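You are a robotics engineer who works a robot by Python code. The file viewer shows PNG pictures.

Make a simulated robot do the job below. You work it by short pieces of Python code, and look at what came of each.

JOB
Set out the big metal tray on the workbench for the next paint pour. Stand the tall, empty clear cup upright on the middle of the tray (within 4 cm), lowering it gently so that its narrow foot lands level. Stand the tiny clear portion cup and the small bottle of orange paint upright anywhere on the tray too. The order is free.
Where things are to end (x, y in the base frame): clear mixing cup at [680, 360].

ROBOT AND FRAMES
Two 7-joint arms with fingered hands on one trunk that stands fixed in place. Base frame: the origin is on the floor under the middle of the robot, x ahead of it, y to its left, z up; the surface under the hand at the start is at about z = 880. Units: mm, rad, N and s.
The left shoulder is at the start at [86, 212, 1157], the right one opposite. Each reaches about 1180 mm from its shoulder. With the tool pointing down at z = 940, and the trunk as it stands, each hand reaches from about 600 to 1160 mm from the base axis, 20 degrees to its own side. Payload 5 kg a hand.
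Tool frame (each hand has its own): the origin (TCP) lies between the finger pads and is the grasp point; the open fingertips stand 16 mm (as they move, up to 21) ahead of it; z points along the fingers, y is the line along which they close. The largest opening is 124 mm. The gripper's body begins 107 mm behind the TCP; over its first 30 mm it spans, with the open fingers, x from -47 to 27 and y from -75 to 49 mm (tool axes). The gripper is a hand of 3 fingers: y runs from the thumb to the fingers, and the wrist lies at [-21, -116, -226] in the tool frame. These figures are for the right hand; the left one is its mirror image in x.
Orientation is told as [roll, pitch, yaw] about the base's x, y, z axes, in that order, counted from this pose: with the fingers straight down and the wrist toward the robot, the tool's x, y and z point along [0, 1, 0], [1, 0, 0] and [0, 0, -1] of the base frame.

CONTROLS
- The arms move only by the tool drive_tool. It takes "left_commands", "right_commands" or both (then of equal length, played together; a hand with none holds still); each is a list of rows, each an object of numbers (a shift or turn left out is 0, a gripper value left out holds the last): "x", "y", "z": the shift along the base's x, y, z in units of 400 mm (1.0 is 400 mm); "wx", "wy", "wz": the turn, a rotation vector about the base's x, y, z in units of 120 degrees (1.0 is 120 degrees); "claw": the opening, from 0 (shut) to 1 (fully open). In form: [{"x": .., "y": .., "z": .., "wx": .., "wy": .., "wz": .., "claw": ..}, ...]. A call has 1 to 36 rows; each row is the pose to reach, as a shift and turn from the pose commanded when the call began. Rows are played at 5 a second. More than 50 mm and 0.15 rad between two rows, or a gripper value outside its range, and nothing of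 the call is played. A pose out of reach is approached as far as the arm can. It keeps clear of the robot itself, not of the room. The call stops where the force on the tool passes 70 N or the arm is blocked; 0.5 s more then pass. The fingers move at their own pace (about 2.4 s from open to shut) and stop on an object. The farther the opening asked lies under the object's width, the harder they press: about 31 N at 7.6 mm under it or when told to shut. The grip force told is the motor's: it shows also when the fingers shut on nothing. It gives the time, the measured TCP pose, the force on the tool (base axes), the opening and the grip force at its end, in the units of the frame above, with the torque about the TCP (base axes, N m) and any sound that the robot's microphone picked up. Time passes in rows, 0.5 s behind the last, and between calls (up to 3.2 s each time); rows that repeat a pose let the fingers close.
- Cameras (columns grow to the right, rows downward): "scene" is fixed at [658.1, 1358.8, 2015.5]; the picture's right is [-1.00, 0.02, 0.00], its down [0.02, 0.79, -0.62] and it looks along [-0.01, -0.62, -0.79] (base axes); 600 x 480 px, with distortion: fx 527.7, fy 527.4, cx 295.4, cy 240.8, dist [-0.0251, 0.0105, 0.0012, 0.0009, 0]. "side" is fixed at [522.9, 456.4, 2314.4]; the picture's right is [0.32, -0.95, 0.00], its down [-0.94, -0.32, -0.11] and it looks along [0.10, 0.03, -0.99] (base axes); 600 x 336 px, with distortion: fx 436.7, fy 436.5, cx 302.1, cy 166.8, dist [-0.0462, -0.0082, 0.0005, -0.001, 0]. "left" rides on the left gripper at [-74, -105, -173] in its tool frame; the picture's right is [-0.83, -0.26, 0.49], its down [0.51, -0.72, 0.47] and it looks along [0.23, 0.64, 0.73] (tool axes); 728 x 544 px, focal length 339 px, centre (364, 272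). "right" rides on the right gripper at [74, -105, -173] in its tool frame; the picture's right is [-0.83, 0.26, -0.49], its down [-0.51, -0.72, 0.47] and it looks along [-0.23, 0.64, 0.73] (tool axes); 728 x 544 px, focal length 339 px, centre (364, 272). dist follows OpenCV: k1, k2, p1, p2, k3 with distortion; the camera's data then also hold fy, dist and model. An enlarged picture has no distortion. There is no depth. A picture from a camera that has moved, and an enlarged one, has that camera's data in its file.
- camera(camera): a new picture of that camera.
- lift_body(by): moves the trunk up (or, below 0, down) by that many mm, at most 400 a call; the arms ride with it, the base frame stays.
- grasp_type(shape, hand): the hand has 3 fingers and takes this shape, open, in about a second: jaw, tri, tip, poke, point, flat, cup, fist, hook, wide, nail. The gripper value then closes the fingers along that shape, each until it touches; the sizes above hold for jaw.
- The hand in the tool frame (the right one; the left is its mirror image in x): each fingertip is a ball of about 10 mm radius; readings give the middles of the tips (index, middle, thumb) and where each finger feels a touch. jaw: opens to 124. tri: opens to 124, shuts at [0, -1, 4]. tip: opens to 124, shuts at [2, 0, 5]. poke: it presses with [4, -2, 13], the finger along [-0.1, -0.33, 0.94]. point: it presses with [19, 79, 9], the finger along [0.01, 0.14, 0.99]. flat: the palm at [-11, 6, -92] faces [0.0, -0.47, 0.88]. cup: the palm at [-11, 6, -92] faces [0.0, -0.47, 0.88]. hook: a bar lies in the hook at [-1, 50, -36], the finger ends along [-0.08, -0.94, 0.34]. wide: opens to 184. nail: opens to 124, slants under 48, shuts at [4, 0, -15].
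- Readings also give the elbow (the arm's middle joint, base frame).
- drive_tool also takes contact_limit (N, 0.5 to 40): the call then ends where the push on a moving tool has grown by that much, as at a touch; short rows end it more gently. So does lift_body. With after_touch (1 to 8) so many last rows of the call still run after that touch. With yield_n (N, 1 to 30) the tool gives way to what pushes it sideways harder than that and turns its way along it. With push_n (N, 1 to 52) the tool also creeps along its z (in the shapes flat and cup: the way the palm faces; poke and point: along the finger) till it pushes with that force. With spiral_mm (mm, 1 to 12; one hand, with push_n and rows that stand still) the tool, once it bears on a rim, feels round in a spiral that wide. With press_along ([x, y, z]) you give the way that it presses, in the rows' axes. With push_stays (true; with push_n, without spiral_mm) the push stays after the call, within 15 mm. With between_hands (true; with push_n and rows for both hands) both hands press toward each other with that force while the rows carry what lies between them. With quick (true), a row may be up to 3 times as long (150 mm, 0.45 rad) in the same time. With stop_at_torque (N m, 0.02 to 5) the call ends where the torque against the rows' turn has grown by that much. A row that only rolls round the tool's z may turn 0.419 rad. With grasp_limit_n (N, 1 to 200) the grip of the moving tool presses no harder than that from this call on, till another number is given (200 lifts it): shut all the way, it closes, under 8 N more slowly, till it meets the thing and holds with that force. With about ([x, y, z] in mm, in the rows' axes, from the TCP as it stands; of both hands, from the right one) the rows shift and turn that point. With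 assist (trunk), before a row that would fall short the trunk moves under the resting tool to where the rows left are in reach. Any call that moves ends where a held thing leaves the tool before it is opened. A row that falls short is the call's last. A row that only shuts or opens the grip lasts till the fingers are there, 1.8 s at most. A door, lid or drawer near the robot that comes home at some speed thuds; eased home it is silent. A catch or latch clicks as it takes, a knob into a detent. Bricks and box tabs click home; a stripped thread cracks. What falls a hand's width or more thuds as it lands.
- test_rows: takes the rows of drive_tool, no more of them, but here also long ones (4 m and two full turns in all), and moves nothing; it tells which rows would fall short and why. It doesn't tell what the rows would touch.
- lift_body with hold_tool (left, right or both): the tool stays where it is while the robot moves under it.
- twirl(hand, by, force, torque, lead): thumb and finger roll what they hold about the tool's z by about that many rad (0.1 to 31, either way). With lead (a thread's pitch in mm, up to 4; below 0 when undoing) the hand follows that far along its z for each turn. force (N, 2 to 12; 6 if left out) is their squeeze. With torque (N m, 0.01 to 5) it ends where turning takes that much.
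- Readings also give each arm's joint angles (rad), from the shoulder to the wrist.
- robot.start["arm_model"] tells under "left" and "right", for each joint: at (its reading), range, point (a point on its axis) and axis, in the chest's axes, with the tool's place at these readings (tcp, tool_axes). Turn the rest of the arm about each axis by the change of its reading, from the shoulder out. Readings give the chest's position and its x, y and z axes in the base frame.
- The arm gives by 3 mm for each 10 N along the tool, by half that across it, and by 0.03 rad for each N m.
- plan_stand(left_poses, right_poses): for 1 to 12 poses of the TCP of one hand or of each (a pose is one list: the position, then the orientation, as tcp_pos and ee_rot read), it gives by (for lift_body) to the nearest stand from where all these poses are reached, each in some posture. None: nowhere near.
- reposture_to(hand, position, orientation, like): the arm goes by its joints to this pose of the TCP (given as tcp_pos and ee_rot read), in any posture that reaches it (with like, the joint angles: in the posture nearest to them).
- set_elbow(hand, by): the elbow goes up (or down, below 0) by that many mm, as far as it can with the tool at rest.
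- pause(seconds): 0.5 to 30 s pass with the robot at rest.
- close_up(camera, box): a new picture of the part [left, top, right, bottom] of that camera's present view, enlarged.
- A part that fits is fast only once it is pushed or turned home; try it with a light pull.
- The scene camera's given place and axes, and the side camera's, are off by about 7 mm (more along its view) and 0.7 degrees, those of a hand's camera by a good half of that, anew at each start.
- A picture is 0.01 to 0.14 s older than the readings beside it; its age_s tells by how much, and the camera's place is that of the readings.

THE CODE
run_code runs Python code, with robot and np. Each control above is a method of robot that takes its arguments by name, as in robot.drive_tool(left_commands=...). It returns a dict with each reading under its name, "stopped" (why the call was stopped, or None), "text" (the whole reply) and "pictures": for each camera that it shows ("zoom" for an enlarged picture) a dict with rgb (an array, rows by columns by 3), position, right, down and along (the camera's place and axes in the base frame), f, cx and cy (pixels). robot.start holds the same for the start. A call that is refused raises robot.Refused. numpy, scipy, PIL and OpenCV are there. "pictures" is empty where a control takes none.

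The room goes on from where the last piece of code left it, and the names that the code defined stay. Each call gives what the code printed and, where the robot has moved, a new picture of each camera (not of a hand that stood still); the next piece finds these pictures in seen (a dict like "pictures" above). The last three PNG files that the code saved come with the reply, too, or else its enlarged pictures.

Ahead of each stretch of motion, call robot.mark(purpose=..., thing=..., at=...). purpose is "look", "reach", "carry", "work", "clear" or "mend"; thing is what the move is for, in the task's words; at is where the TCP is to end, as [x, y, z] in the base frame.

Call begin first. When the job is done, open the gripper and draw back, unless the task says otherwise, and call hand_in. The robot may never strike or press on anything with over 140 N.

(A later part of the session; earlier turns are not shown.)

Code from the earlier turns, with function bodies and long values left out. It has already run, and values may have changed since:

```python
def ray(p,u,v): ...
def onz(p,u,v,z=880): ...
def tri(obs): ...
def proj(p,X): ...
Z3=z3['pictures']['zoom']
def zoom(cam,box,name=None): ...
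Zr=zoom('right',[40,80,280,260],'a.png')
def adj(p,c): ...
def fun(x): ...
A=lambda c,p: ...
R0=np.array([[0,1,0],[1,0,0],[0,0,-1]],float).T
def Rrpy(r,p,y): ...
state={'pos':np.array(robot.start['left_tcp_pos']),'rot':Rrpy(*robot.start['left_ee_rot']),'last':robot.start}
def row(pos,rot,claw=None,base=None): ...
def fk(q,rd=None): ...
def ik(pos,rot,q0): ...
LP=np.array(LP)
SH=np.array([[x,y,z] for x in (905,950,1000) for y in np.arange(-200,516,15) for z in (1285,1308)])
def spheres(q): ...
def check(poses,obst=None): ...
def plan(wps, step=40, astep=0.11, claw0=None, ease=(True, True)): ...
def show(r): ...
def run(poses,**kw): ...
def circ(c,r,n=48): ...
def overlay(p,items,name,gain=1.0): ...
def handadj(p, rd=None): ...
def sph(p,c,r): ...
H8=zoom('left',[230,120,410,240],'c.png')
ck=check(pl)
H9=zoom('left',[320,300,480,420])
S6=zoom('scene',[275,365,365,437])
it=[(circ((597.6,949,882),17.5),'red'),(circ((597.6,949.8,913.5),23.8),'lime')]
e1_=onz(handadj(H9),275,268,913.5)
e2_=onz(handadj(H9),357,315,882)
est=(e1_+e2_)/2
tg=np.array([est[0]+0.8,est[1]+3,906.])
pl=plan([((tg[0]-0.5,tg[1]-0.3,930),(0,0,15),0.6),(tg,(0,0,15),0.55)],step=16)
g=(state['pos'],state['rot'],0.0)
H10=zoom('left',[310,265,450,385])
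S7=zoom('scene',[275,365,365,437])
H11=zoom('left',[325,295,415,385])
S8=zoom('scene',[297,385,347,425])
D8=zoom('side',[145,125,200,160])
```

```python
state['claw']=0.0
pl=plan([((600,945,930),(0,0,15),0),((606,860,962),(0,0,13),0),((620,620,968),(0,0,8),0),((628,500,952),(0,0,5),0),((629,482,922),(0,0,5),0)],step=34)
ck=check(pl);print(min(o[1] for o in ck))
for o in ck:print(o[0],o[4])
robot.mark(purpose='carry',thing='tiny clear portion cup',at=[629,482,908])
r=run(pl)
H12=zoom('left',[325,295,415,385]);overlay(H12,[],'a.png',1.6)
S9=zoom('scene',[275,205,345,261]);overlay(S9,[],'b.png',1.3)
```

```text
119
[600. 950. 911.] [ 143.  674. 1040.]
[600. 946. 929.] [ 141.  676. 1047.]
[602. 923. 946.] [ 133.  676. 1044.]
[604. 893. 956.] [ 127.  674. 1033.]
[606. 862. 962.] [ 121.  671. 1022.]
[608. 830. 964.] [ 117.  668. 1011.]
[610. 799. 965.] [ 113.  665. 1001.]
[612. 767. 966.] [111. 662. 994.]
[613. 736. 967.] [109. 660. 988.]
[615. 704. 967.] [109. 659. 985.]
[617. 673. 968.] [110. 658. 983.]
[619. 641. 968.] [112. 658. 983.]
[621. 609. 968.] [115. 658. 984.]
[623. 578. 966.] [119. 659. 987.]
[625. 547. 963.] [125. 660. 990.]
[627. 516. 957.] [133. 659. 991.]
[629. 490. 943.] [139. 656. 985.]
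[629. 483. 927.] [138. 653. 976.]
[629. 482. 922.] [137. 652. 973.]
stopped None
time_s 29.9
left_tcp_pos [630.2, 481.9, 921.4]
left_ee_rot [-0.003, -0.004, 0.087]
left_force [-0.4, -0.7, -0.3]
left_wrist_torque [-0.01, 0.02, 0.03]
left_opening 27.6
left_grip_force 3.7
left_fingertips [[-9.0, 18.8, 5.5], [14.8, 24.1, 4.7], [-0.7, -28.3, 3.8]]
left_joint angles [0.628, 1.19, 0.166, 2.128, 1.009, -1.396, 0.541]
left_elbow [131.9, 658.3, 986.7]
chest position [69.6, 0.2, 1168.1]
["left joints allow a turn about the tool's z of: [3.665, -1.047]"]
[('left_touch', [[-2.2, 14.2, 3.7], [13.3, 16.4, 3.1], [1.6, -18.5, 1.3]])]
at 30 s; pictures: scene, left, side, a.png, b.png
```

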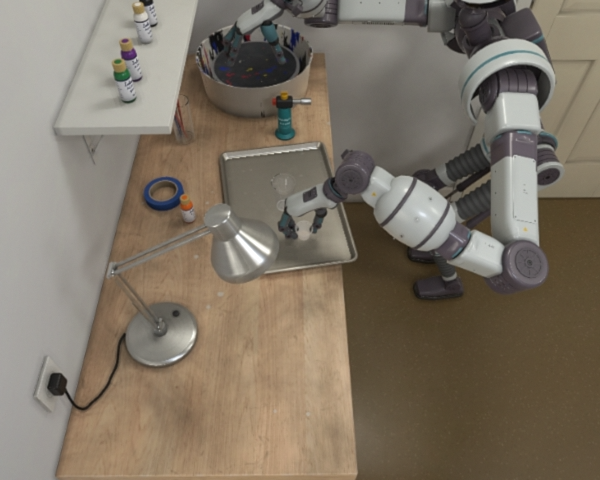

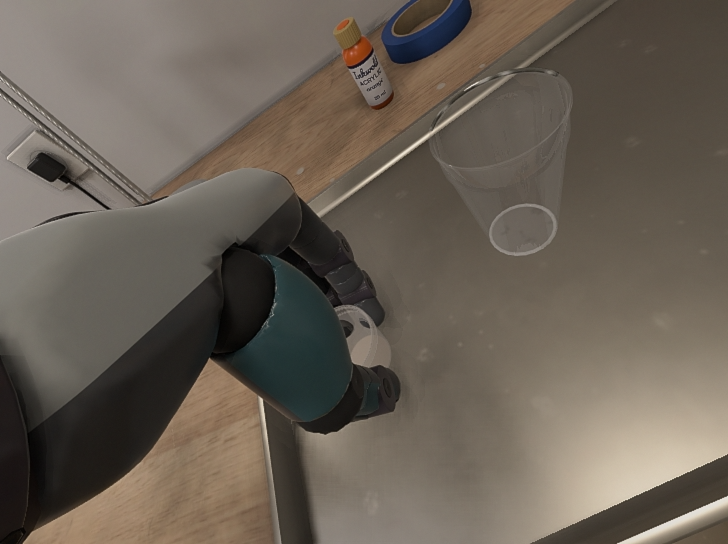

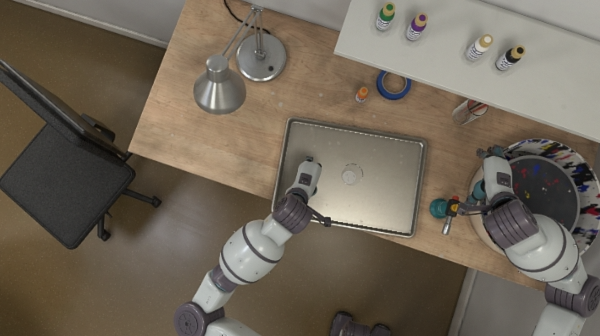

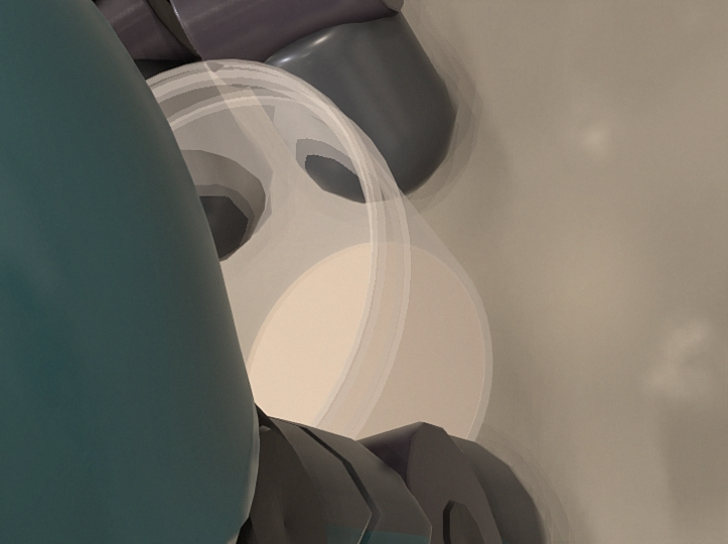

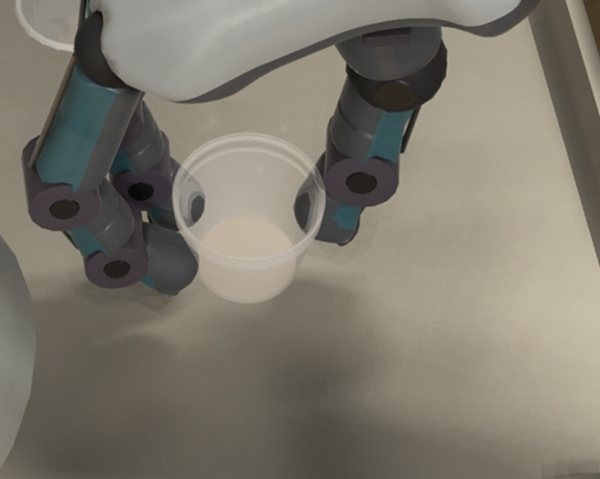

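```python
p0=state['pos'].copy()
pl=[(np.array([p0[0],p0[1],z]),state['rot'],None) for z in (918,914,911,909,907.5,906,904.5,903)]
r=run(pl,contact_limit=1.5)
H13=zoom('left',[325,295,415,385]);overlay(H13,[],'a.png',1.6)
S10=zoom('scene',[275,205,345,261]);overlay(S10,[],'b.png',1.3)
```

```text
stopped None
time_s 31.7
left_tcp_pos [628.8, 482.7, 903.1]
left_ee_rot [-0.005, -0.008, 0.084]
left_force [0.4, -0.2, 1.1]
left_wrist_torque [0.02, 0.01, 0.0]
left_opening 26.7
left_grip_force 4.5
left_fingertips [[-9.0, 18.8, 5.5], [14.8, 24.1, 4.7], [-0.7, -28.0, 3.3]]
left_joint angles [0.592, 1.171, 0.171, 2.128, 0.983, -1.375, 0.536]
left_elbow [125.6, 655.2, 977.1]
chest position [69.6, 0.2, 1168.1]
["left joints allow a turn about the tool's z of: [3.665, -1.047]"]
[('left_touch', [[-2.7, 14.1, 3.8], [13.6, 16.7, 2.7], [2.0, -19.9, 2.7]])]
at 32 s; pictures: scene, left, side, a.png, b.png
```

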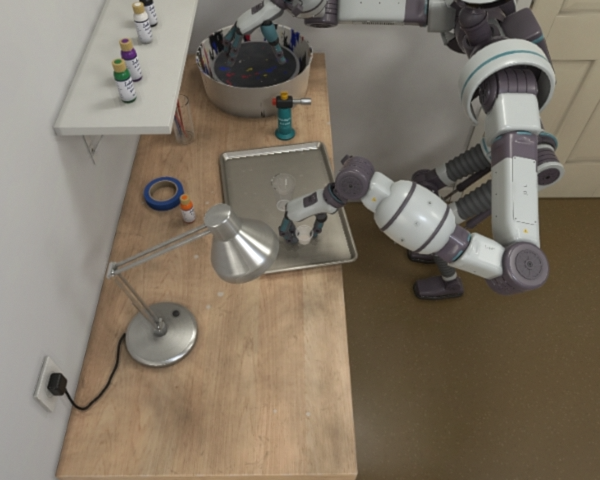

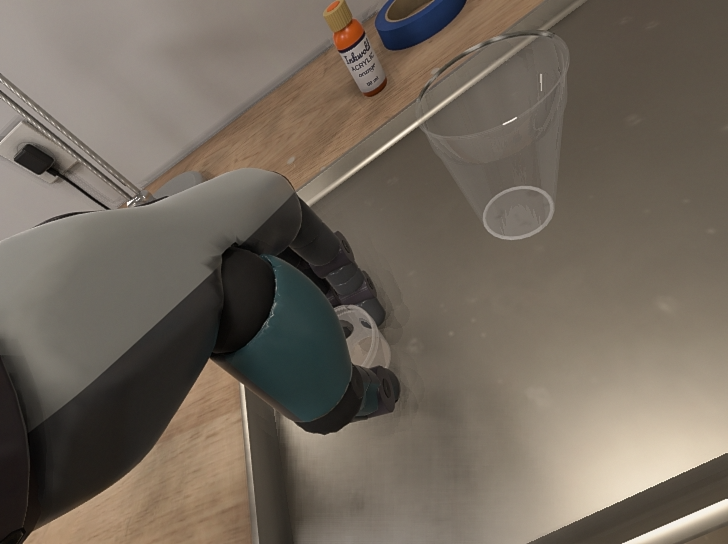

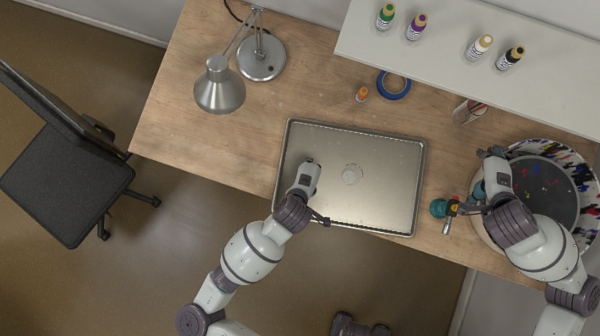

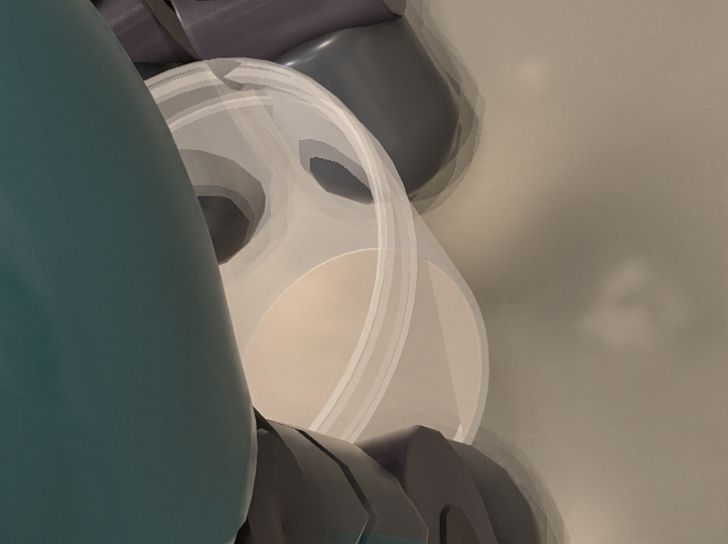

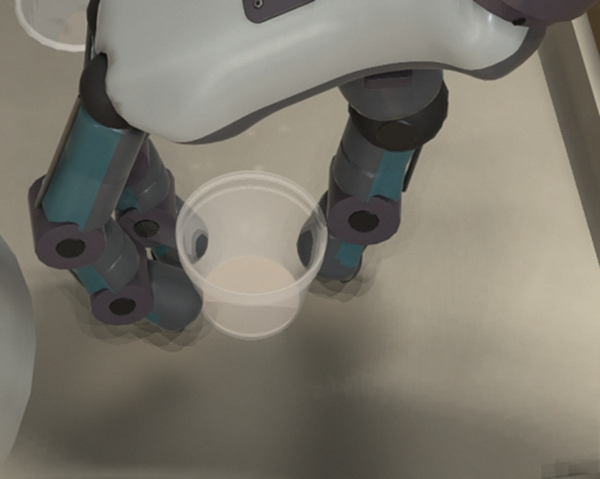

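```python
Hb=zoom('left',[290,0,430,105]);overlay(Hb,[],'c.png',1.3)
robot.mark(purpose='clear',thing='tiny clear portion cup',at=[629,482,950])
p0=state['pos'].copy();rr=state['rot']
pl=[(p0+[0,0,0.5],rr,0.58),(p0+[0,0,0.5],rr,0.58)]+[(p0+[0,0,dz],rr,0.58) for dz in (6,22,46)]
r=run(pl)
pl=plan([((680,481,984),(0,-2,5),0.58),((820,455,1008),(0,-7,3),0.58),((940,405.5,1004),(0,-10,0),0.58)],step=36,ease=(True,True))
ck=check(pl)
for o in ck:print(*o)
S11=zoom('scene',[275,205,345,261]);overlay(S11,[],'b.png',1.3)
```

```text
stopped None
time_s 34.6
left_tcp_pos [628.9, 480.6, 948.8]
left_ee_rot [-0.005, -0.008, 0.084]
left_force [-1.0, 0.3, -0.4]
left_wrist_torque [-0.02, 0.02, 0.02]
left_opening 71.1
left_grip_force 0.0
left_fingertips [[-9.1, 44.2, 5.0], [16.1, 45.2, 4.3], [0.7, -47.1, 3.4]]
left_joint angles [0.674, 1.22, 0.164, 2.131, 1.051, -1.426, 0.552]
left_elbow [137.3, 663.5, 1001.4]
chest position [69.5, 0.0, 1168.1]
["left joints allow a turn about the tool's z of: [3.665, -1.047]"]
[]
[632. 482. 953.] 232 hand2 311 [ 143.  664. 1007.] [ 0.7   1.23  0.14  2.12  1.06 -1.43  0.55]
[646. 482. 966.] 221 hand2 293 [ 159.  663. 1010.] [ 0.8   1.22  0.06  2.09  1.06 -1.44  0.55]
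[673. 481. 981.] 208 flange 264 [ 188.  654. 1003.] [ 0.96  1.18 -0.04  2.04  1.03 -1.48  0.53]
[704. 479. 991.] 195 flange 236 [221. 642. 992.] [ 1.08  1.13 -0.12  1.98  0.99 -1.5   0.49]
[735. 474. 998.] 188 flange 211 [252. 627. 984.] [ 1.18  1.07 -0.19  1.92  0.95 -1.51  0.46]
[ 767.  468. 1004.] 183 wrist 187 [281. 612. 979.] [ 1.26  1.01 -0.24  1.86  0.91 -1.51  0.43]
[ 798.  460. 1007.] 180 wrist 168 [308. 597. 976.] [ 1.33  0.96 -0.29  1.79  0.87 -1.49  0.4 ]
[ 830.  452. 1008.] 180 fore150 153 [333. 580. 974.] [ 1.39  0.9  -0.33  1.72  0.83 -1.47  0.36]
[ 861.  442. 1008.] 176 fore150 143 [357. 563. 974.] [ 1.44  0.85 -0.36  1.65  0.8  -1.45  0.33]
[ 891.  430. 1007.] 175 fore150 119 [380. 545. 975.] [ 1.49  0.8  -0.4   1.58  0.77 -1.42  0.31]
[ 919.  417. 1006.] 179 fore150 98 [400. 527. 978.] [ 1.53  0.75 -0.42  1.51  0.75 -1.39  0.28]
[ 936.  408. 1004.] 182 fore150 85 [412. 516. 980.] [ 1.55  0.72 -0.44  1.47  0.74 -1.37  0.26]
[ 940.  406. 1004.] 184 fore150 82 [415. 513. 980.] [ 1.56  0.71 -0.44  1.46  0.73 -1.36  0.26]
at 35 s; pictures: scene, left, side, c.png, b.png
```

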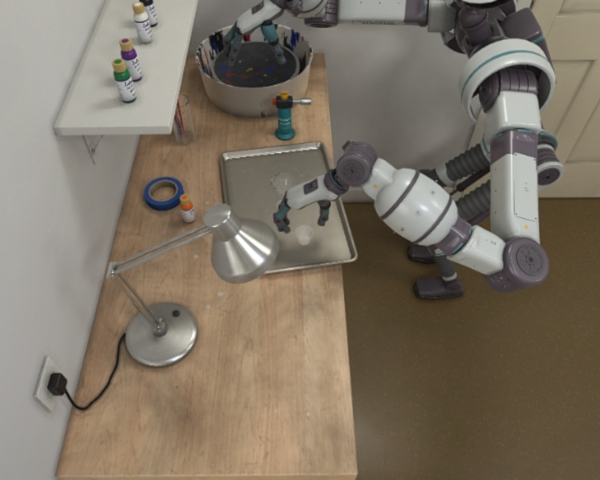

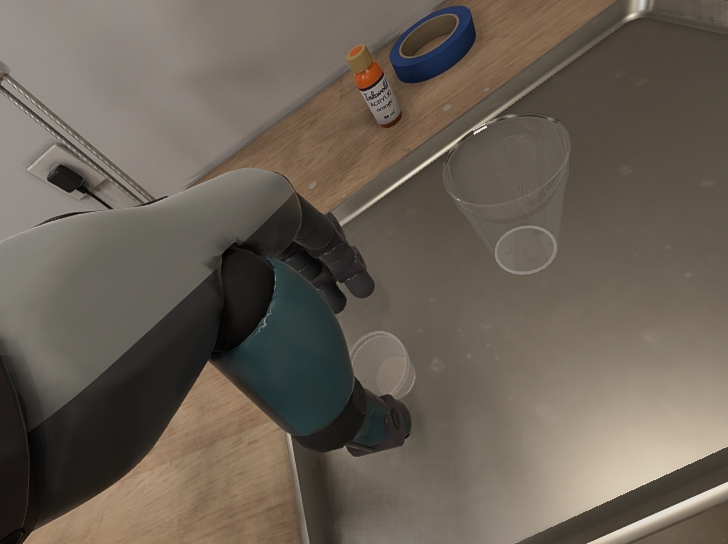

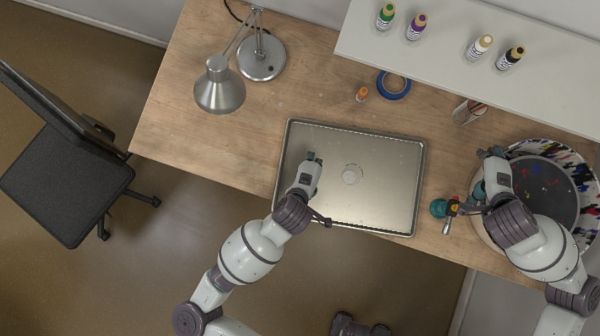

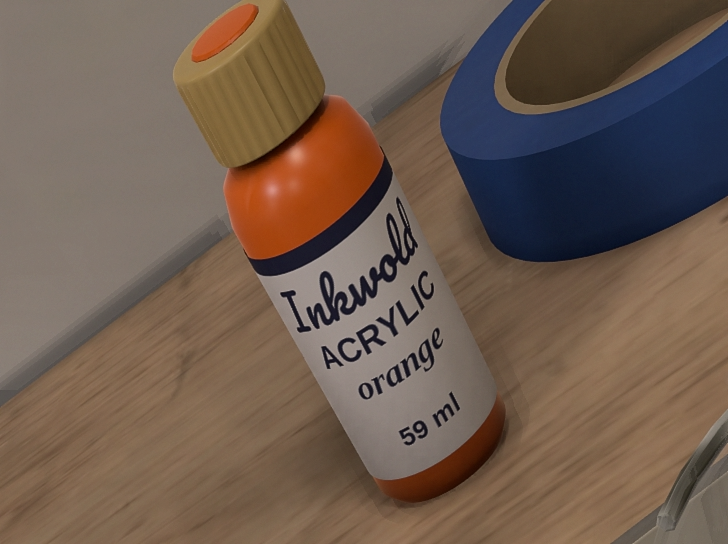

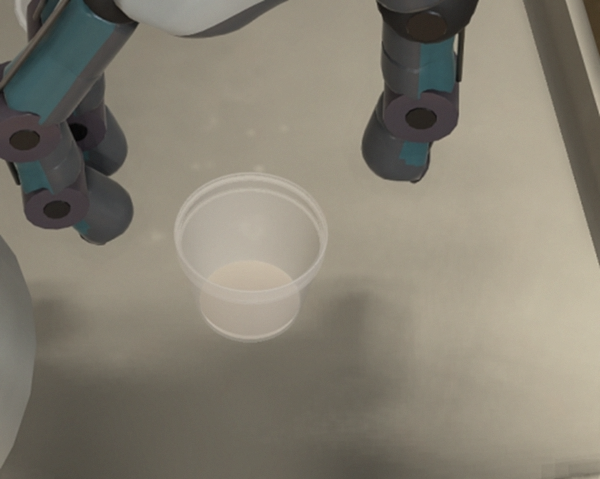

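```python
tc=[np.array(c+(906,),float) for c in [(876,158),(561,113),(494,562),(805,609)]]
TRAY=np.concatenate([np.linspace(tc[i],tc[(i+1)%4],50) for i in range(4)])
BEN=np.array([[x,y,880] for x in (528,560,600) for y in range(100,1090,10)],float)
CUP=np.concatenate([circ((681,361,z),r_) for z,r_ in ((977,34),(940,28))]+[circ((629,491,917),24)])
def check2(poses,q=None):
    q=np.array(state['last']['left_joint angles']) if q is None else q
    for pos,rot,cl in poses:
        q=ik(pos,rot,q);S=spheres(q);P=fk(q)[2]
        S2=[s_ for s_ in S if s_[0].startswith(('fore','wrist','cam'))]+[('fore370',P[5]+(P[3]-P[5])*370/443,55)]
        f=lambda O,S:min((round(np.linalg.norm(O-c,axis=1).min()-r),nm) for nm,c,r in S)
        print(pos.round(0),P[3].round(0),'tray',f(TRAY,S2),'bench',f(BEN,S2),'cups',f(CUP,S2),'shelf',f(SH,S),'lamp',f(LP,S))
    return q
ext=[(np.array([946,404,975.]),Rrpy(0,-0.06,0),1),(np.array([948,404,940.]),Rrpy(0,0,0),1),(np.array([940,408,985.]),Rrpy(0,0,0),1),(np.array([850,450,995.]),Rrpy(0,0,0),1),(np.array([770,490,985.]),Rrpy(0,0,0),1),(np.array([765,490,944.]),Rrpy(0,0,0),1)]
check2(pl+ext)
print(tri([(handadj(Hb),225,32),(A('right',Zr),141,101),(A('scene',Z3),252,172),(handadj(H8),104,166)]))
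```

```text
[632. 482. 953.] [ 143.  664. 1007.] tray (159, 'fore150') bench (198, 'fore150') cups (164, 'cam') shelf (311, 'hand2') lamp (232, 'hand2')
[646. 482. 966.] [ 159.  663. 1010.] tray (162, 'fore150') bench (199, 'fore150') cups (166, 'cam') shelf (293, 'hand2') lamp (221, 'hand2')
[673. 481. 981.] [ 188.  654. 1003.] tray (153, 'fore210') bench (193, 'fore210') cups (167, 'cam') shelf (264, 'hand2') lamp (208, 'flange')
[704. 479. 991.] [221. 642. 992.] tray (139, 'fore210') bench (177, 'fore210') cups (164, 'cam') shelf (236, 'hand2') lamp (195, 'flange')
[735. 474. 998.] [252. 627. 984.] tray (128, 'fore210') bench (164, 'fore210') cups (163, 'cam') shelf (211, 'hand2') lamp (188, 'flange')
[ 767.  468. 1004.] [281. 612. 979.] tray (121, 'fore210') bench (153, 'fore210') cups (159, 'fore210') shelf (187, 'hand2') lamp (183, 'wrist')
[ 798.  460. 1007.] [308. 597. 976.] tray (105, 'fore300') bench (145, 'fore300') cups (141, 'fore210') shelf (168, 'hand2') lamp (180, 'wrist')
[ 830.  452. 1008.] [333. 580. 974.] tray (94, 'fore370') bench (131, 'fore300') cups (126, 'fore210') shelf (153, 'hand2') lamp (180, 'fore150')
[ 861.  442. 1008.] [357. 563. 974.] tray (79, 'fore370') bench (120, 'fore300') cups (114, 'fore210') shelf (143, 'flange') lamp (176, 'fore150')
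[ 891.  430. 1007.] [380. 545. 975.] tray (68, 'fore370') bench (106, 'fore370') cups (105, 'fore150') shelf (119, 'wrist') lamp (175, 'fore150')
[ 919.  417. 1006.] [400. 527. 978.] tray (57, 'fore443') bench (96, 'fore443') cups (87, 'fore210') shelf (98, 'wrist') lamp (179, 'fore150')
[ 936.  408. 1004.] [412. 516. 980.] tray (50, 'fore443') bench (88, 'fore443') cups (76, 'fore210') shelf (85, 'wrist') lamp (182, 'fore150')
[ 940.  406. 1004.] [415. 513. 980.] tray (48, 'fore443') bench (86, 'fore443') cups (74, 'fore210') shelf (82, 'wrist') lamp (184, 'fore150')
[946. 404. 975.] [432. 498. 987.] tray (43, 'fore443') bench (79, 'fore443') cups (60, 'fore210') shelf (67, 'wrist') lamp (185, 'fore150')
[948. 404. 940.] [435. 490. 981.] tray (37, 'fore443') bench (72, 'fore443') cups (42, 'fore210') shelf (80, 'wrist') lamp (191, 'fore150')
[940. 408. 985.] [ 440.  495. 1000.] tray (48, 'fore443') bench (84, 'fore443') cups (72, 'fore210') shelf (50, 'wrist') lamp (178, 'fore150')
[850. 450. 995.] [370. 558. 984.] tray (80, 'fore370') bench (119, 'fore370') cups (117, 'fore210') shelf (123, 'wrist') lamp (159, 'fore150')
[770. 490. 985.] [289. 608. 979.] tray (112, 'fore300') bench (146, 'fore210') cups (150, 'fore210') shelf (196, 'hand2') lamp (145, 'wrist')
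[765. 490. 944.] [269. 611. 965.] tray (88, 'fore210') bench (121, 'fore210') cups (116, 'cam') shelf (221, 'wrist') lamp (148, 'wrist')
(array([948. , 403.4, 973.2]), [1.2, 0.7, 0.9, 0.4])
at 35 s; pictures: none, as the robot has not moved
```

```python
robot.mark(purpose='reach',thing='small bottle of orange paint',at=[948,405,940])
r=run(pl)
H14=zoom('left',[320,290,480,430])
it=[(circ((948,403.6,973.2),12.5),'lime'),(circ((948,403.6,881),16.5),'red')]
overlay(handadj(H14),it,'a.png',1.3)
S12=zoom('scene',[150,160,250,240])
TRm=Rrpy(*r['left_ee_rot']).as_matrix()@R0
tips=np.array(r['left_tcp_pos'])+np.array(r['left_fingertips'])@TRm.T
overlay(A('scene',S12),it+[(sph(S12,t,10),'yellow') for t in tips],'b.png',1.3)
check2(ext[:2])
```

```text
stopped None
time_s 37.7
left_tcp_pos [940.5, 405.4, 1005.3]
left_ee_rot [-0.003, -0.177, -0.005]
left_force [-0.5, 0.1, 0.2]
left_wrist_torque [0.01, -0.04, -0.03]
left_opening 71.1
left_grip_force 0.1
left_fingertips [[-9.1, 44.2, 5.0], [16.1, 45.2, 4.3], [0.7, -47.1, 3.4]]
left_joint angles [1.564, 0.721, -0.459, 1.459, 0.745, -1.353, 0.264]
left_elbow [416.0, 515.5, 983.3]
chest position [69.5, 0.2, 1168.1]
["left joints allow a turn about the tool's z of: [1.745, -1.396]"]
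[]
[946. 404. 975.] [431. 501. 989.] tray (45, 'fore443') bench (81, 'fore443') cups (62, 'fore210') shelf (67, 'wrist') lamp (184, 'fore150')
[948. 404. 940.] [434. 493. 983.] tray (39, 'fore443') bench (75, 'fore443') cups (44, 'fore210') shelf (80, 'wrist') lamp (190, 'fore150')
at 38 s; pictures: scene, left, side, a.png, b.png
```

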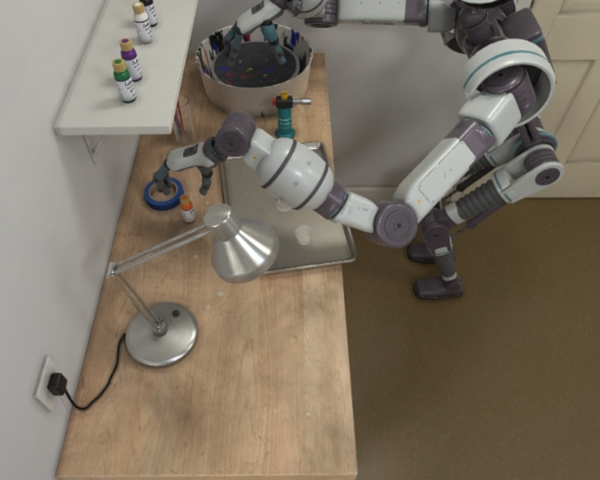

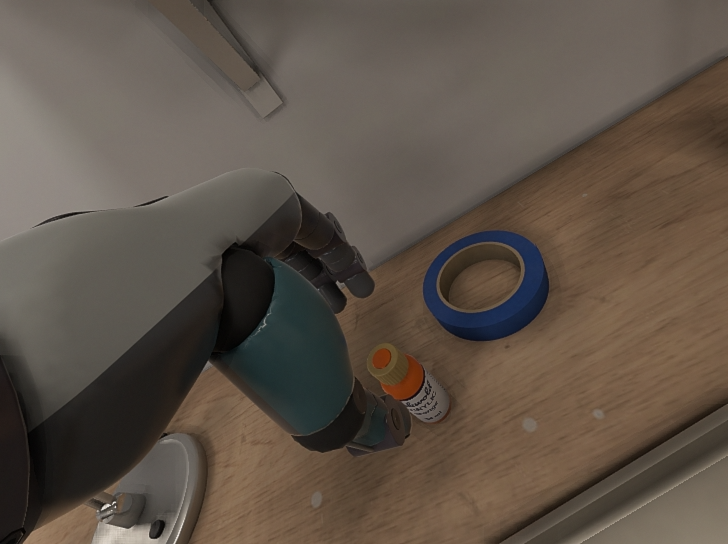

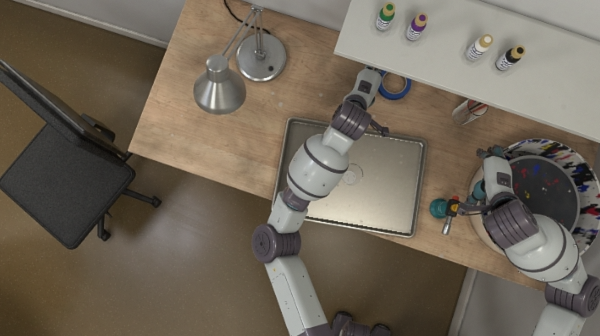

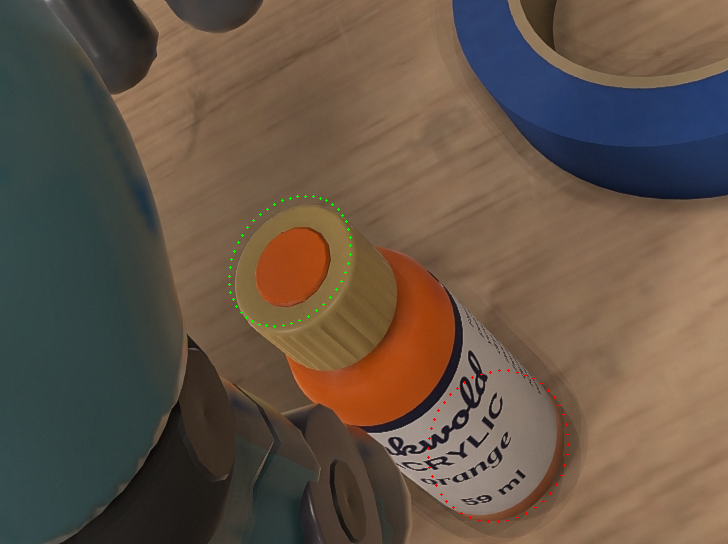

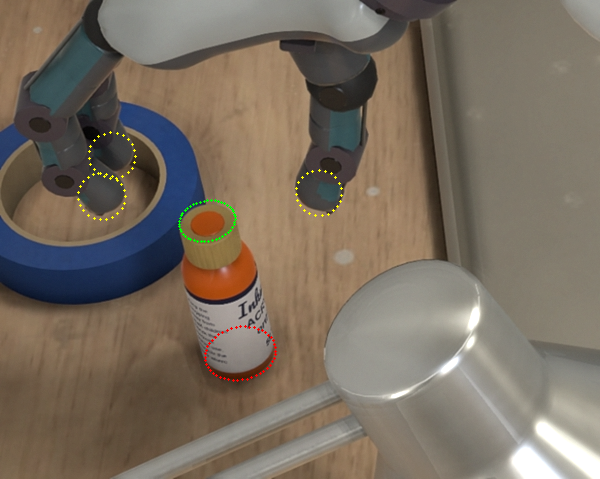

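```python
pl=plan([((947,405,976),(0,-3.5,0),0.55),((949,405,939),(0,0,0),0.47)],step=20,astep=0.06)
r=run(pl)
g=(state['pos'],state['rot'],0.0)
r=run([g,g],grasp_limit_n=7)
H15=zoom('left',[300,255,460,405]);overlay(H15,[],'a.png',1.4)
S13=zoom('scene',[150,160,250,240]);overlay(A('scene',S13),it,'b.png',1.3)
```

```text
stopped None
time_s 39.5
left_tcp_pos [949.1, 405.7, 939.1]
left_ee_rot [0.0, -0.007, -0.003]
left_force [-0.4, 0.1, -0.7]
left_wrist_torque [0.03, 0.0, -0.01]
left_opening 58.6
left_grip_force 0.0
left_fingertips [[-9.0, 39.8, 4.6], [15.0, 38.8, 5.3], [-0.4, -40.2, 2.9]]
left_joint angles [1.588, 0.663, -0.508, 1.3, 0.759, -1.407, 0.206]
left_elbow [433.5, 490.9, 981.6]
chest position [69.5, 0.2, 1168.1]
["left joints allow a turn about the tool's z of: [1.396, -2.094]"]
[]
stopped None
time_s 41.6
left_tcp_pos [949.1, 405.6, 939.3]
left_ee_rot [0.0, -0.009, -0.003]
left_force [0.2, -0.4, -0.1]
left_wrist_torque [0.0, 0.0, 0.0]
left_opening 20.7
left_grip_force 7.4
left_fingertips [[-8.9, 19.7, 4.6], [16.2, 20.9, 5.7], [0.1, -24.5, 4.1]]
left_joint angles [1.588, 0.663, -0.508, 1.3, 0.759, -1.407, 0.206]
left_elbow [433.5, 490.9, 981.6]
chest position [69.5, 0.1, 1168.1]
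["left joints allow a turn about the tool's z of: [1.396, -2.094]"]
[('left_touch', [[-5.9, 13.2, 6.0], [12.0, 12.5, 5.0], [2.7, -15.9, 4.3]])]
at 42 s; pictures: scene, left, side, a.png, b.png
```

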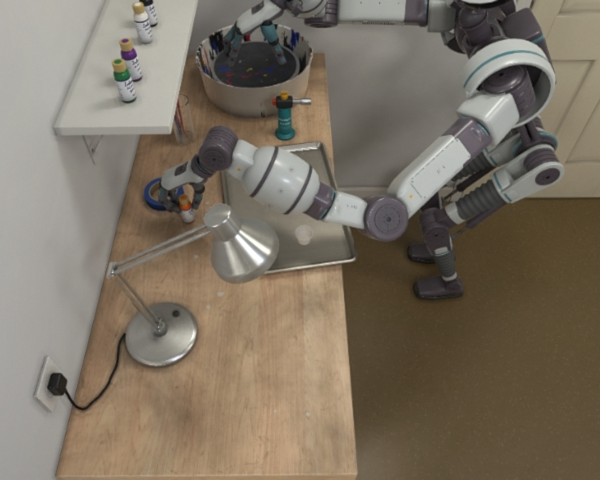

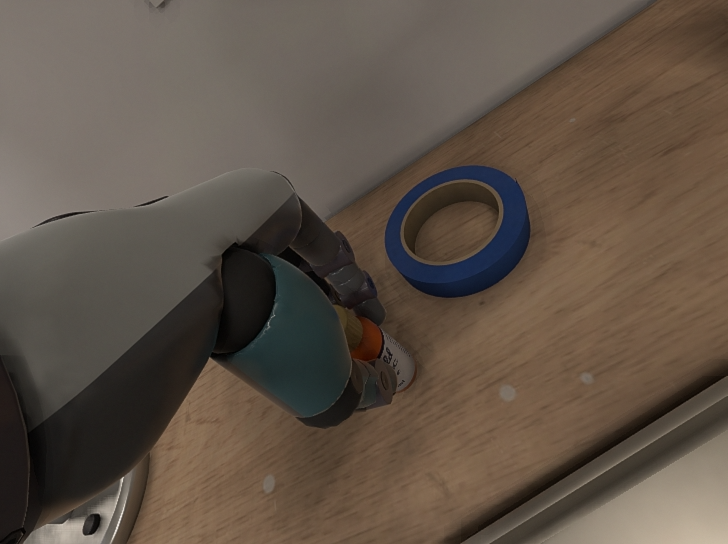

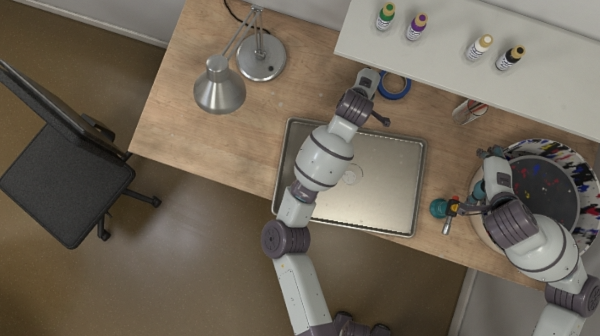

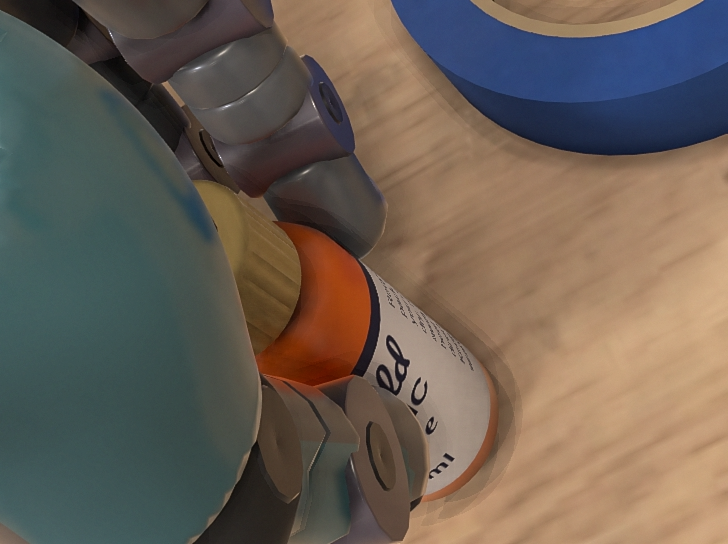

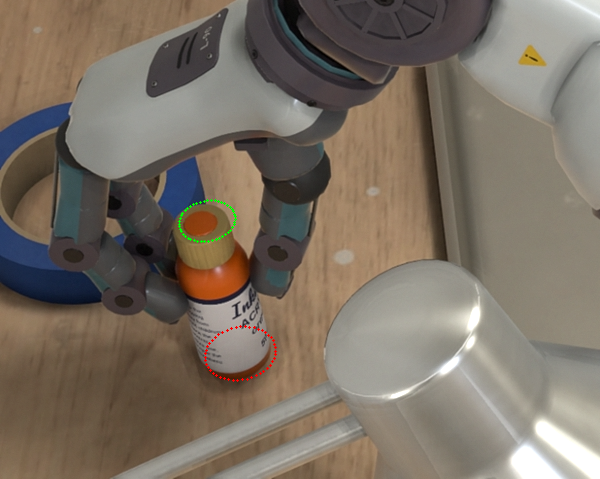

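```python
state['claw']=0.0
pl=plan([((944,407,966),(0,0,0),0),((890,428,988),(0,0,0),0),((790,468,986),(0,0,0),0),((760,479,957),(0,0,0),0)],step=28)
check2(pl)
robot.mark(purpose='carry',thing='small bottle of orange paint',at=[760,479,943])
r=run(pl)
H16=zoom('left',[300,255,460,405]);overlay(H16,[],'a.png',1.4)
```

```text
[949. 405. 943.] [435. 492. 984.] tray (39, 'fore443') bench (74, 'fore443') cups (45, 'fore210') shelf (77, 'wrist') lamp (189, 'fore150')
[947. 406. 958.] [437. 493. 991.] tray (43, 'fore443') bench (78, 'fore443') cups (55, 'fore210') shelf (66, 'wrist') lamp (185, 'fore150')
[933. 411. 976.] [431. 503. 995.] tray (48, 'fore443') bench (85, 'fore443') cups (70, 'fore210') shelf (61, 'wrist') lamp (177, 'fore150')
[910. 420. 985.] [416. 519. 992.] tray (55, 'fore443') bench (94, 'fore443') cups (84, 'fore210') shelf (74, 'wrist') lamp (169, 'fore150')
[886. 430. 988.] [398. 535. 988.] tray (64, 'fore443') bench (104, 'fore443') cups (98, 'fore210') shelf (93, 'wrist') lamp (166, 'fore150')
[861. 439. 988.] [378. 551. 984.] tray (75, 'fore370') bench (113, 'fore370') cups (111, 'fore210') shelf (115, 'wrist') lamp (164, 'fore150')
[837. 449. 988.] [356. 567. 981.] tray (83, 'fore370') bench (123, 'fore370') cups (116, 'fore210') shelf (137, 'wrist') lamp (165, 'fore150')
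[813. 459. 987.] [334. 582. 980.] tray (95, 'fore300') bench (131, 'fore300') cups (124, 'fore210') shelf (160, 'wrist') lamp (164, 'wrist')
[789. 468. 986.] [311. 597. 980.] tray (103, 'fore300') bench (141, 'fore300') cups (137, 'fore210') shelf (184, 'wrist') lamp (160, 'wrist')
[770. 476. 973.] [287. 609. 977.] tray (108, 'fore210') bench (139, 'fore210') cups (143, 'fore150') shelf (206, 'hand2') lamp (158, 'wrist')
[762. 478. 960.] [274. 613. 974.] tray (101, 'fore210') bench (134, 'fore210') cups (131, 'cam') shelf (218, 'wrist') lamp (158, 'wrist')
[760. 479. 957.] [271. 614. 973.] tray (99, 'fore210') bench (132, 'fore210') cups (128, 'cam') shelf (220, 'wrist') lamp (159, 'wrist')
stopped None
time_s 44.3
left_tcp_pos [760.7, 478.4, 956.7]
left_ee_rot [0.003, -0.005, -0.003]
left_force [0.9, 0.5, -1.1]
left_wrist_torque [-0.04, 0.03, 0.01]
left_opening 20.7
left_grip_force 7.0
left_fingertips [[-8.9, 19.7, 4.6], [16.2, 20.9, 5.7], [0.1, -24.5, 4.1]]
left_joint angles [1.227, 1.033, -0.276, 1.801, 0.986, -1.466, 0.337]
left_elbow [268.1, 618.5, 981.1]
chest position [69.6, 0.3, 1168.1]
["left joints allow a turn about the tool's z of: [3.142, -2.618]"]
[('left_touch', [[-6.0, 13.3, 5.2], [12.4, 12.5, 6.0], [3.4, -16.5, 4.0]])]
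at 44 s; pictures: scene, left, side, a.png
```

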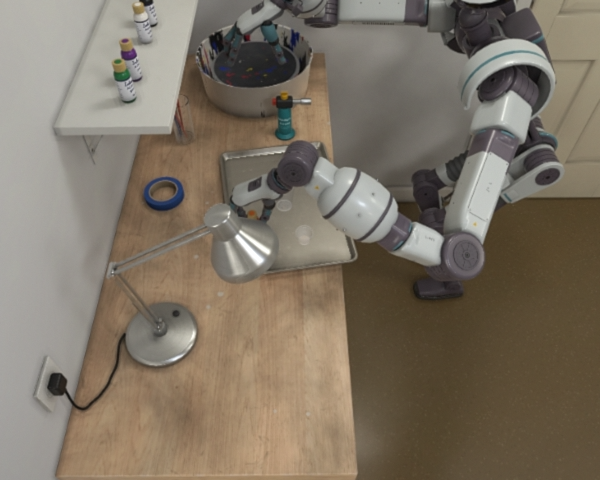

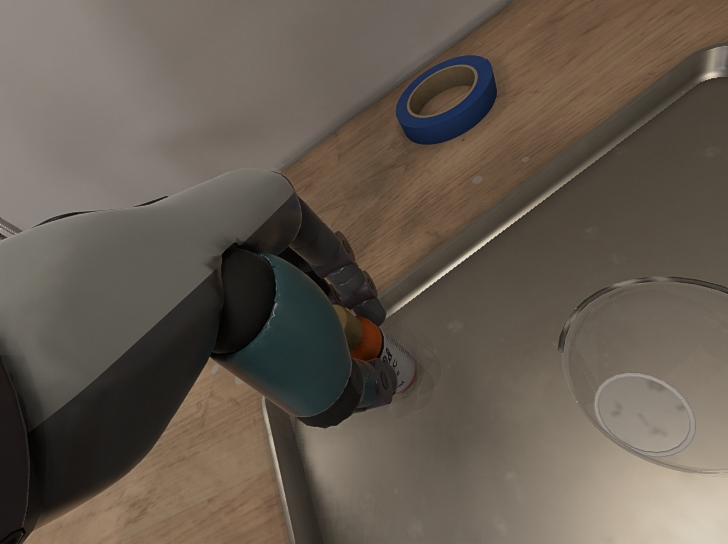

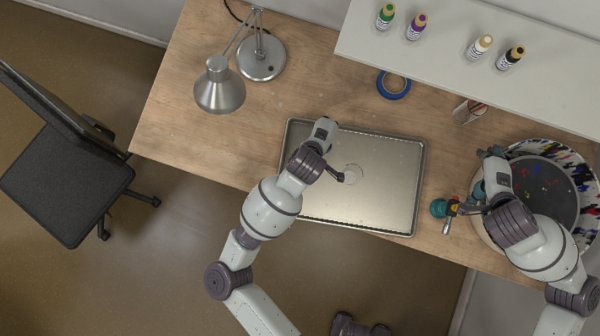

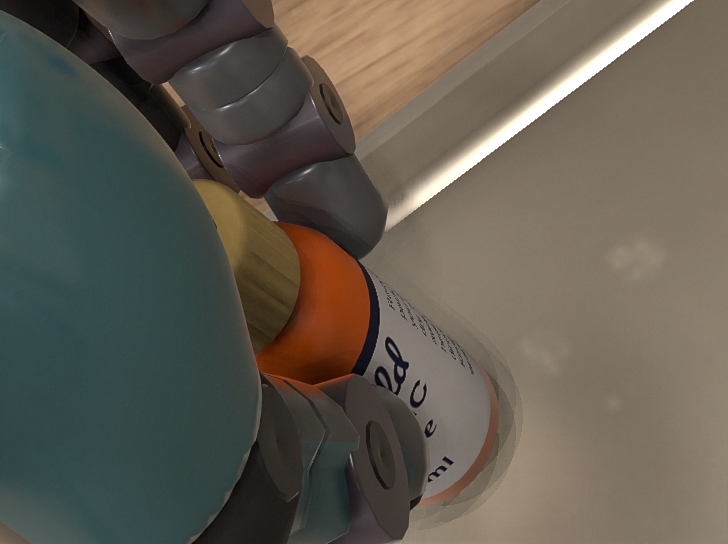

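```python
p0=state['pos'].copy()
pl=[(np.array([p0[0],p0[1],z]),state['rot'],None) for z in (953,949,946,944,942.5,941,939.5,938,936.5)]
r=run(pl,contact_limit=2)
H17=zoom('left',[300,255,460,405]);overlay(H17,[],'a.png',1.4)
```

```text
stopped stopped in row 6 (left hand): the force on the tool changed by as much as was asked; the commanded pose now lies on the row's line, as far along as the tool got
time_s 46.1
left_tcp_pos [759.0, 478.1, 942.3]
left_ee_rot [0.003, -0.004, -0.003]
left_force [-0.6, -0.2, -0.5]
left_wrist_torque [-0.03, 0.02, 0.01]
left_opening 21.3
left_grip_force 6.9
left_fingertips [[-7.5, 19.1, 5.2], [16.1, 19.7, 4.6], [-1.6, -23.7, 4.0]]
left_joint angles [1.201, 1.035, -0.274, 1.803, 0.979, -1.445, 0.337]
left_elbow [265.3, 620.1, 973.9]
chest position [69.7, 0.2, 1168.0]
["left joints allow a turn about the tool's z of: [3.142, -2.618]", "stopped in row 6 (left hand): the force on the tool changed by as much as was asked; the commanded pose now lies on the row's line, as far along as the tool got"]
[('left_touch', [[-6.1, 12.6, 5.6], [12.5, 12.8, 5.1], [2.4, -16.0, 4.0]])]
at 46 s; pictures: scene, left, side, a.png
```

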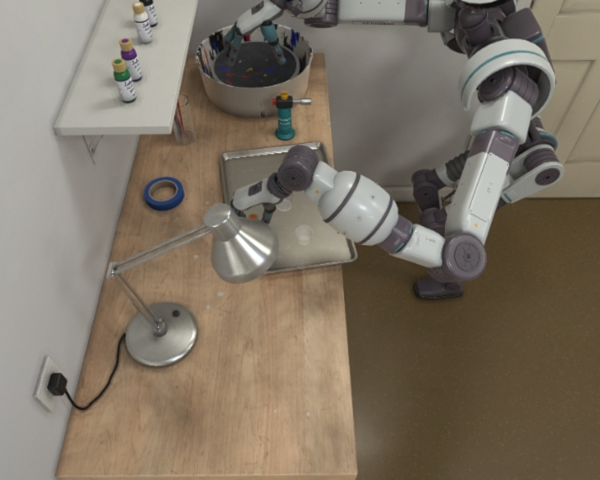

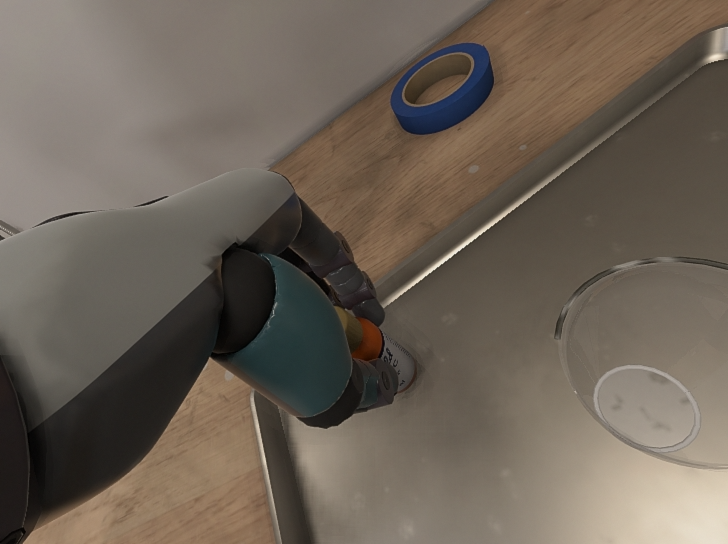

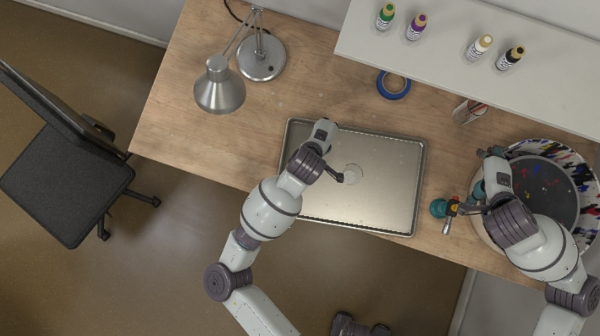

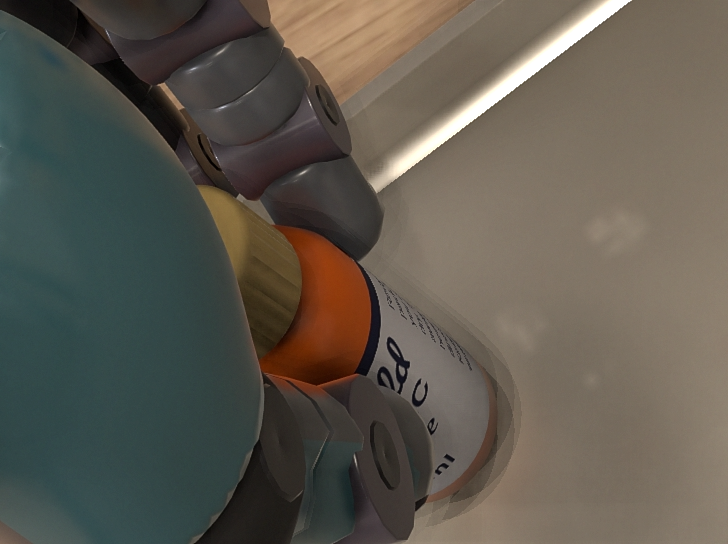

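```python
robot.mark(purpose='clear',thing='small bottle of orange paint',at=[590,545,1110])
p0=state['pos'].copy();rr=state['rot']
state['claw']=0.55
pl=plan([((p0[0],p0[1],980),(0,0,0),0.62),((p0[0]-3,p0[1]+1,1020),(0,0,0),0.72),((700,503,1075),(0,0,0),0.9),((590,545,1110),(0,0,0),1.0)],step=32)
check2(pl)
r=run([(p0,rr,0.55),(p0,rr,0.55)]+pl)
F1=zoom('scene',[215,135,365,255],'a.png')
F2=zoom('side',[265,105,435,245],'b.png')
F3=zoom('left',[380,130,728,400],'c.png')
```

```text
[759. 478. 947.] [264. 619. 975.] tray (95, 'fore210') bench (129, 'fore210') cups (117, 'cam') shelf (226, 'wrist') lamp (161, 'wrist')
[759. 478. 965.] [271. 618. 981.] tray (107, 'fore210') bench (140, 'fore210') cups (136, 'cam') shelf (219, 'hand2') lamp (160, 'wrist')
[759. 478. 993.] [282. 617. 991.] tray (126, 'fore210') bench (158, 'fore210') cups (163, 'fore210') shelf (195, 'hand2') lamp (160, 'wrist')
[ 755.  479. 1024.] [ 291.  618. 1002.] tray (139, 'fore300') bench (177, 'fore300') cups (179, 'fore210') shelf (174, 'hand2') lamp (164, 'flange')
[ 738.  487. 1047.] [ 283.  625. 1014.] tray (158, 'fore300') bench (196, 'fore300') cups (202, 'fore210') shelf (169, 'hand2') lamp (162, 'flange')
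[ 715.  497. 1065.] [ 266.  636. 1024.] tray (180, 'fore300') bench (217, 'fore210') cups (227, 'fore210') shelf (173, 'knuckle') lamp (159, 'hand')
[ 691.  507. 1080.] [ 245.  648. 1035.] tray (202, 'fore210') bench (237, 'fore210') cups (252, 'fore210') shelf (182, 'knuckle') lamp (152, 'hand2')
[ 664.  517. 1091.] [ 220.  659. 1045.] tray (222, 'fore210') bench (257, 'fore210') cups (278, 'fore210') shelf (197, 'knuckle') lamp (148, 'hand2')
[ 637.  528. 1100.] [ 195.  667. 1050.] tray (239, 'fore210') bench (274, 'fore210') cups (302, 'cam') shelf (217, 'knuckle') lamp (144, 'knuckle')
[ 611.  537. 1107.] [ 182.  667. 1039.] tray (246, 'fore210') bench (282, 'fore210') cups (315, 'fore150') shelf (239, 'knuckle') lamp (143, 'knuckle')
[ 594.  543. 1109.] [ 176.  665. 1027.] tray (249, 'fore210') bench (284, 'fore210') cups (321, 'fore210') shelf (254, 'knuckle') lamp (144, 'knuckle')
[ 590.  545. 1110.] [ 174.  665. 1025.] tray (249, 'fore210') bench (285, 'fore210') cups (322, 'fore210') shelf (258, 'knuckle') lamp (145, 'knuckle')
stopped None
time_s 50.8
left_tcp_pos [590.0, 545.4, 1111.4]
left_ee_rot [-0.004, 0.002, -0.002]
left_force [0.5, -0.1, 0.4]
left_wrist_torque [-0.03, 0.04, 0.0]
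left_opening 123.3
left_grip_force 0.0
left_fingertips [[-8.8, 69.8, 3.8], [14.8, 70.8, 5.2], [0.0, -73.2, 2.5]]
left_joint angles [0.885, 1.271, 0.346, 2.004, 1.319, -1.691, 0.319]
left_elbow [156.7, 673.6, 1042.4]
chest position [69.4, 0.1, 1168.1]
["left joints allow a turn about the tool's z of: [1.745, -0.873]"]
[]
at 51 s; pictures: scene, left, side, a.png, b.png, c.png
```

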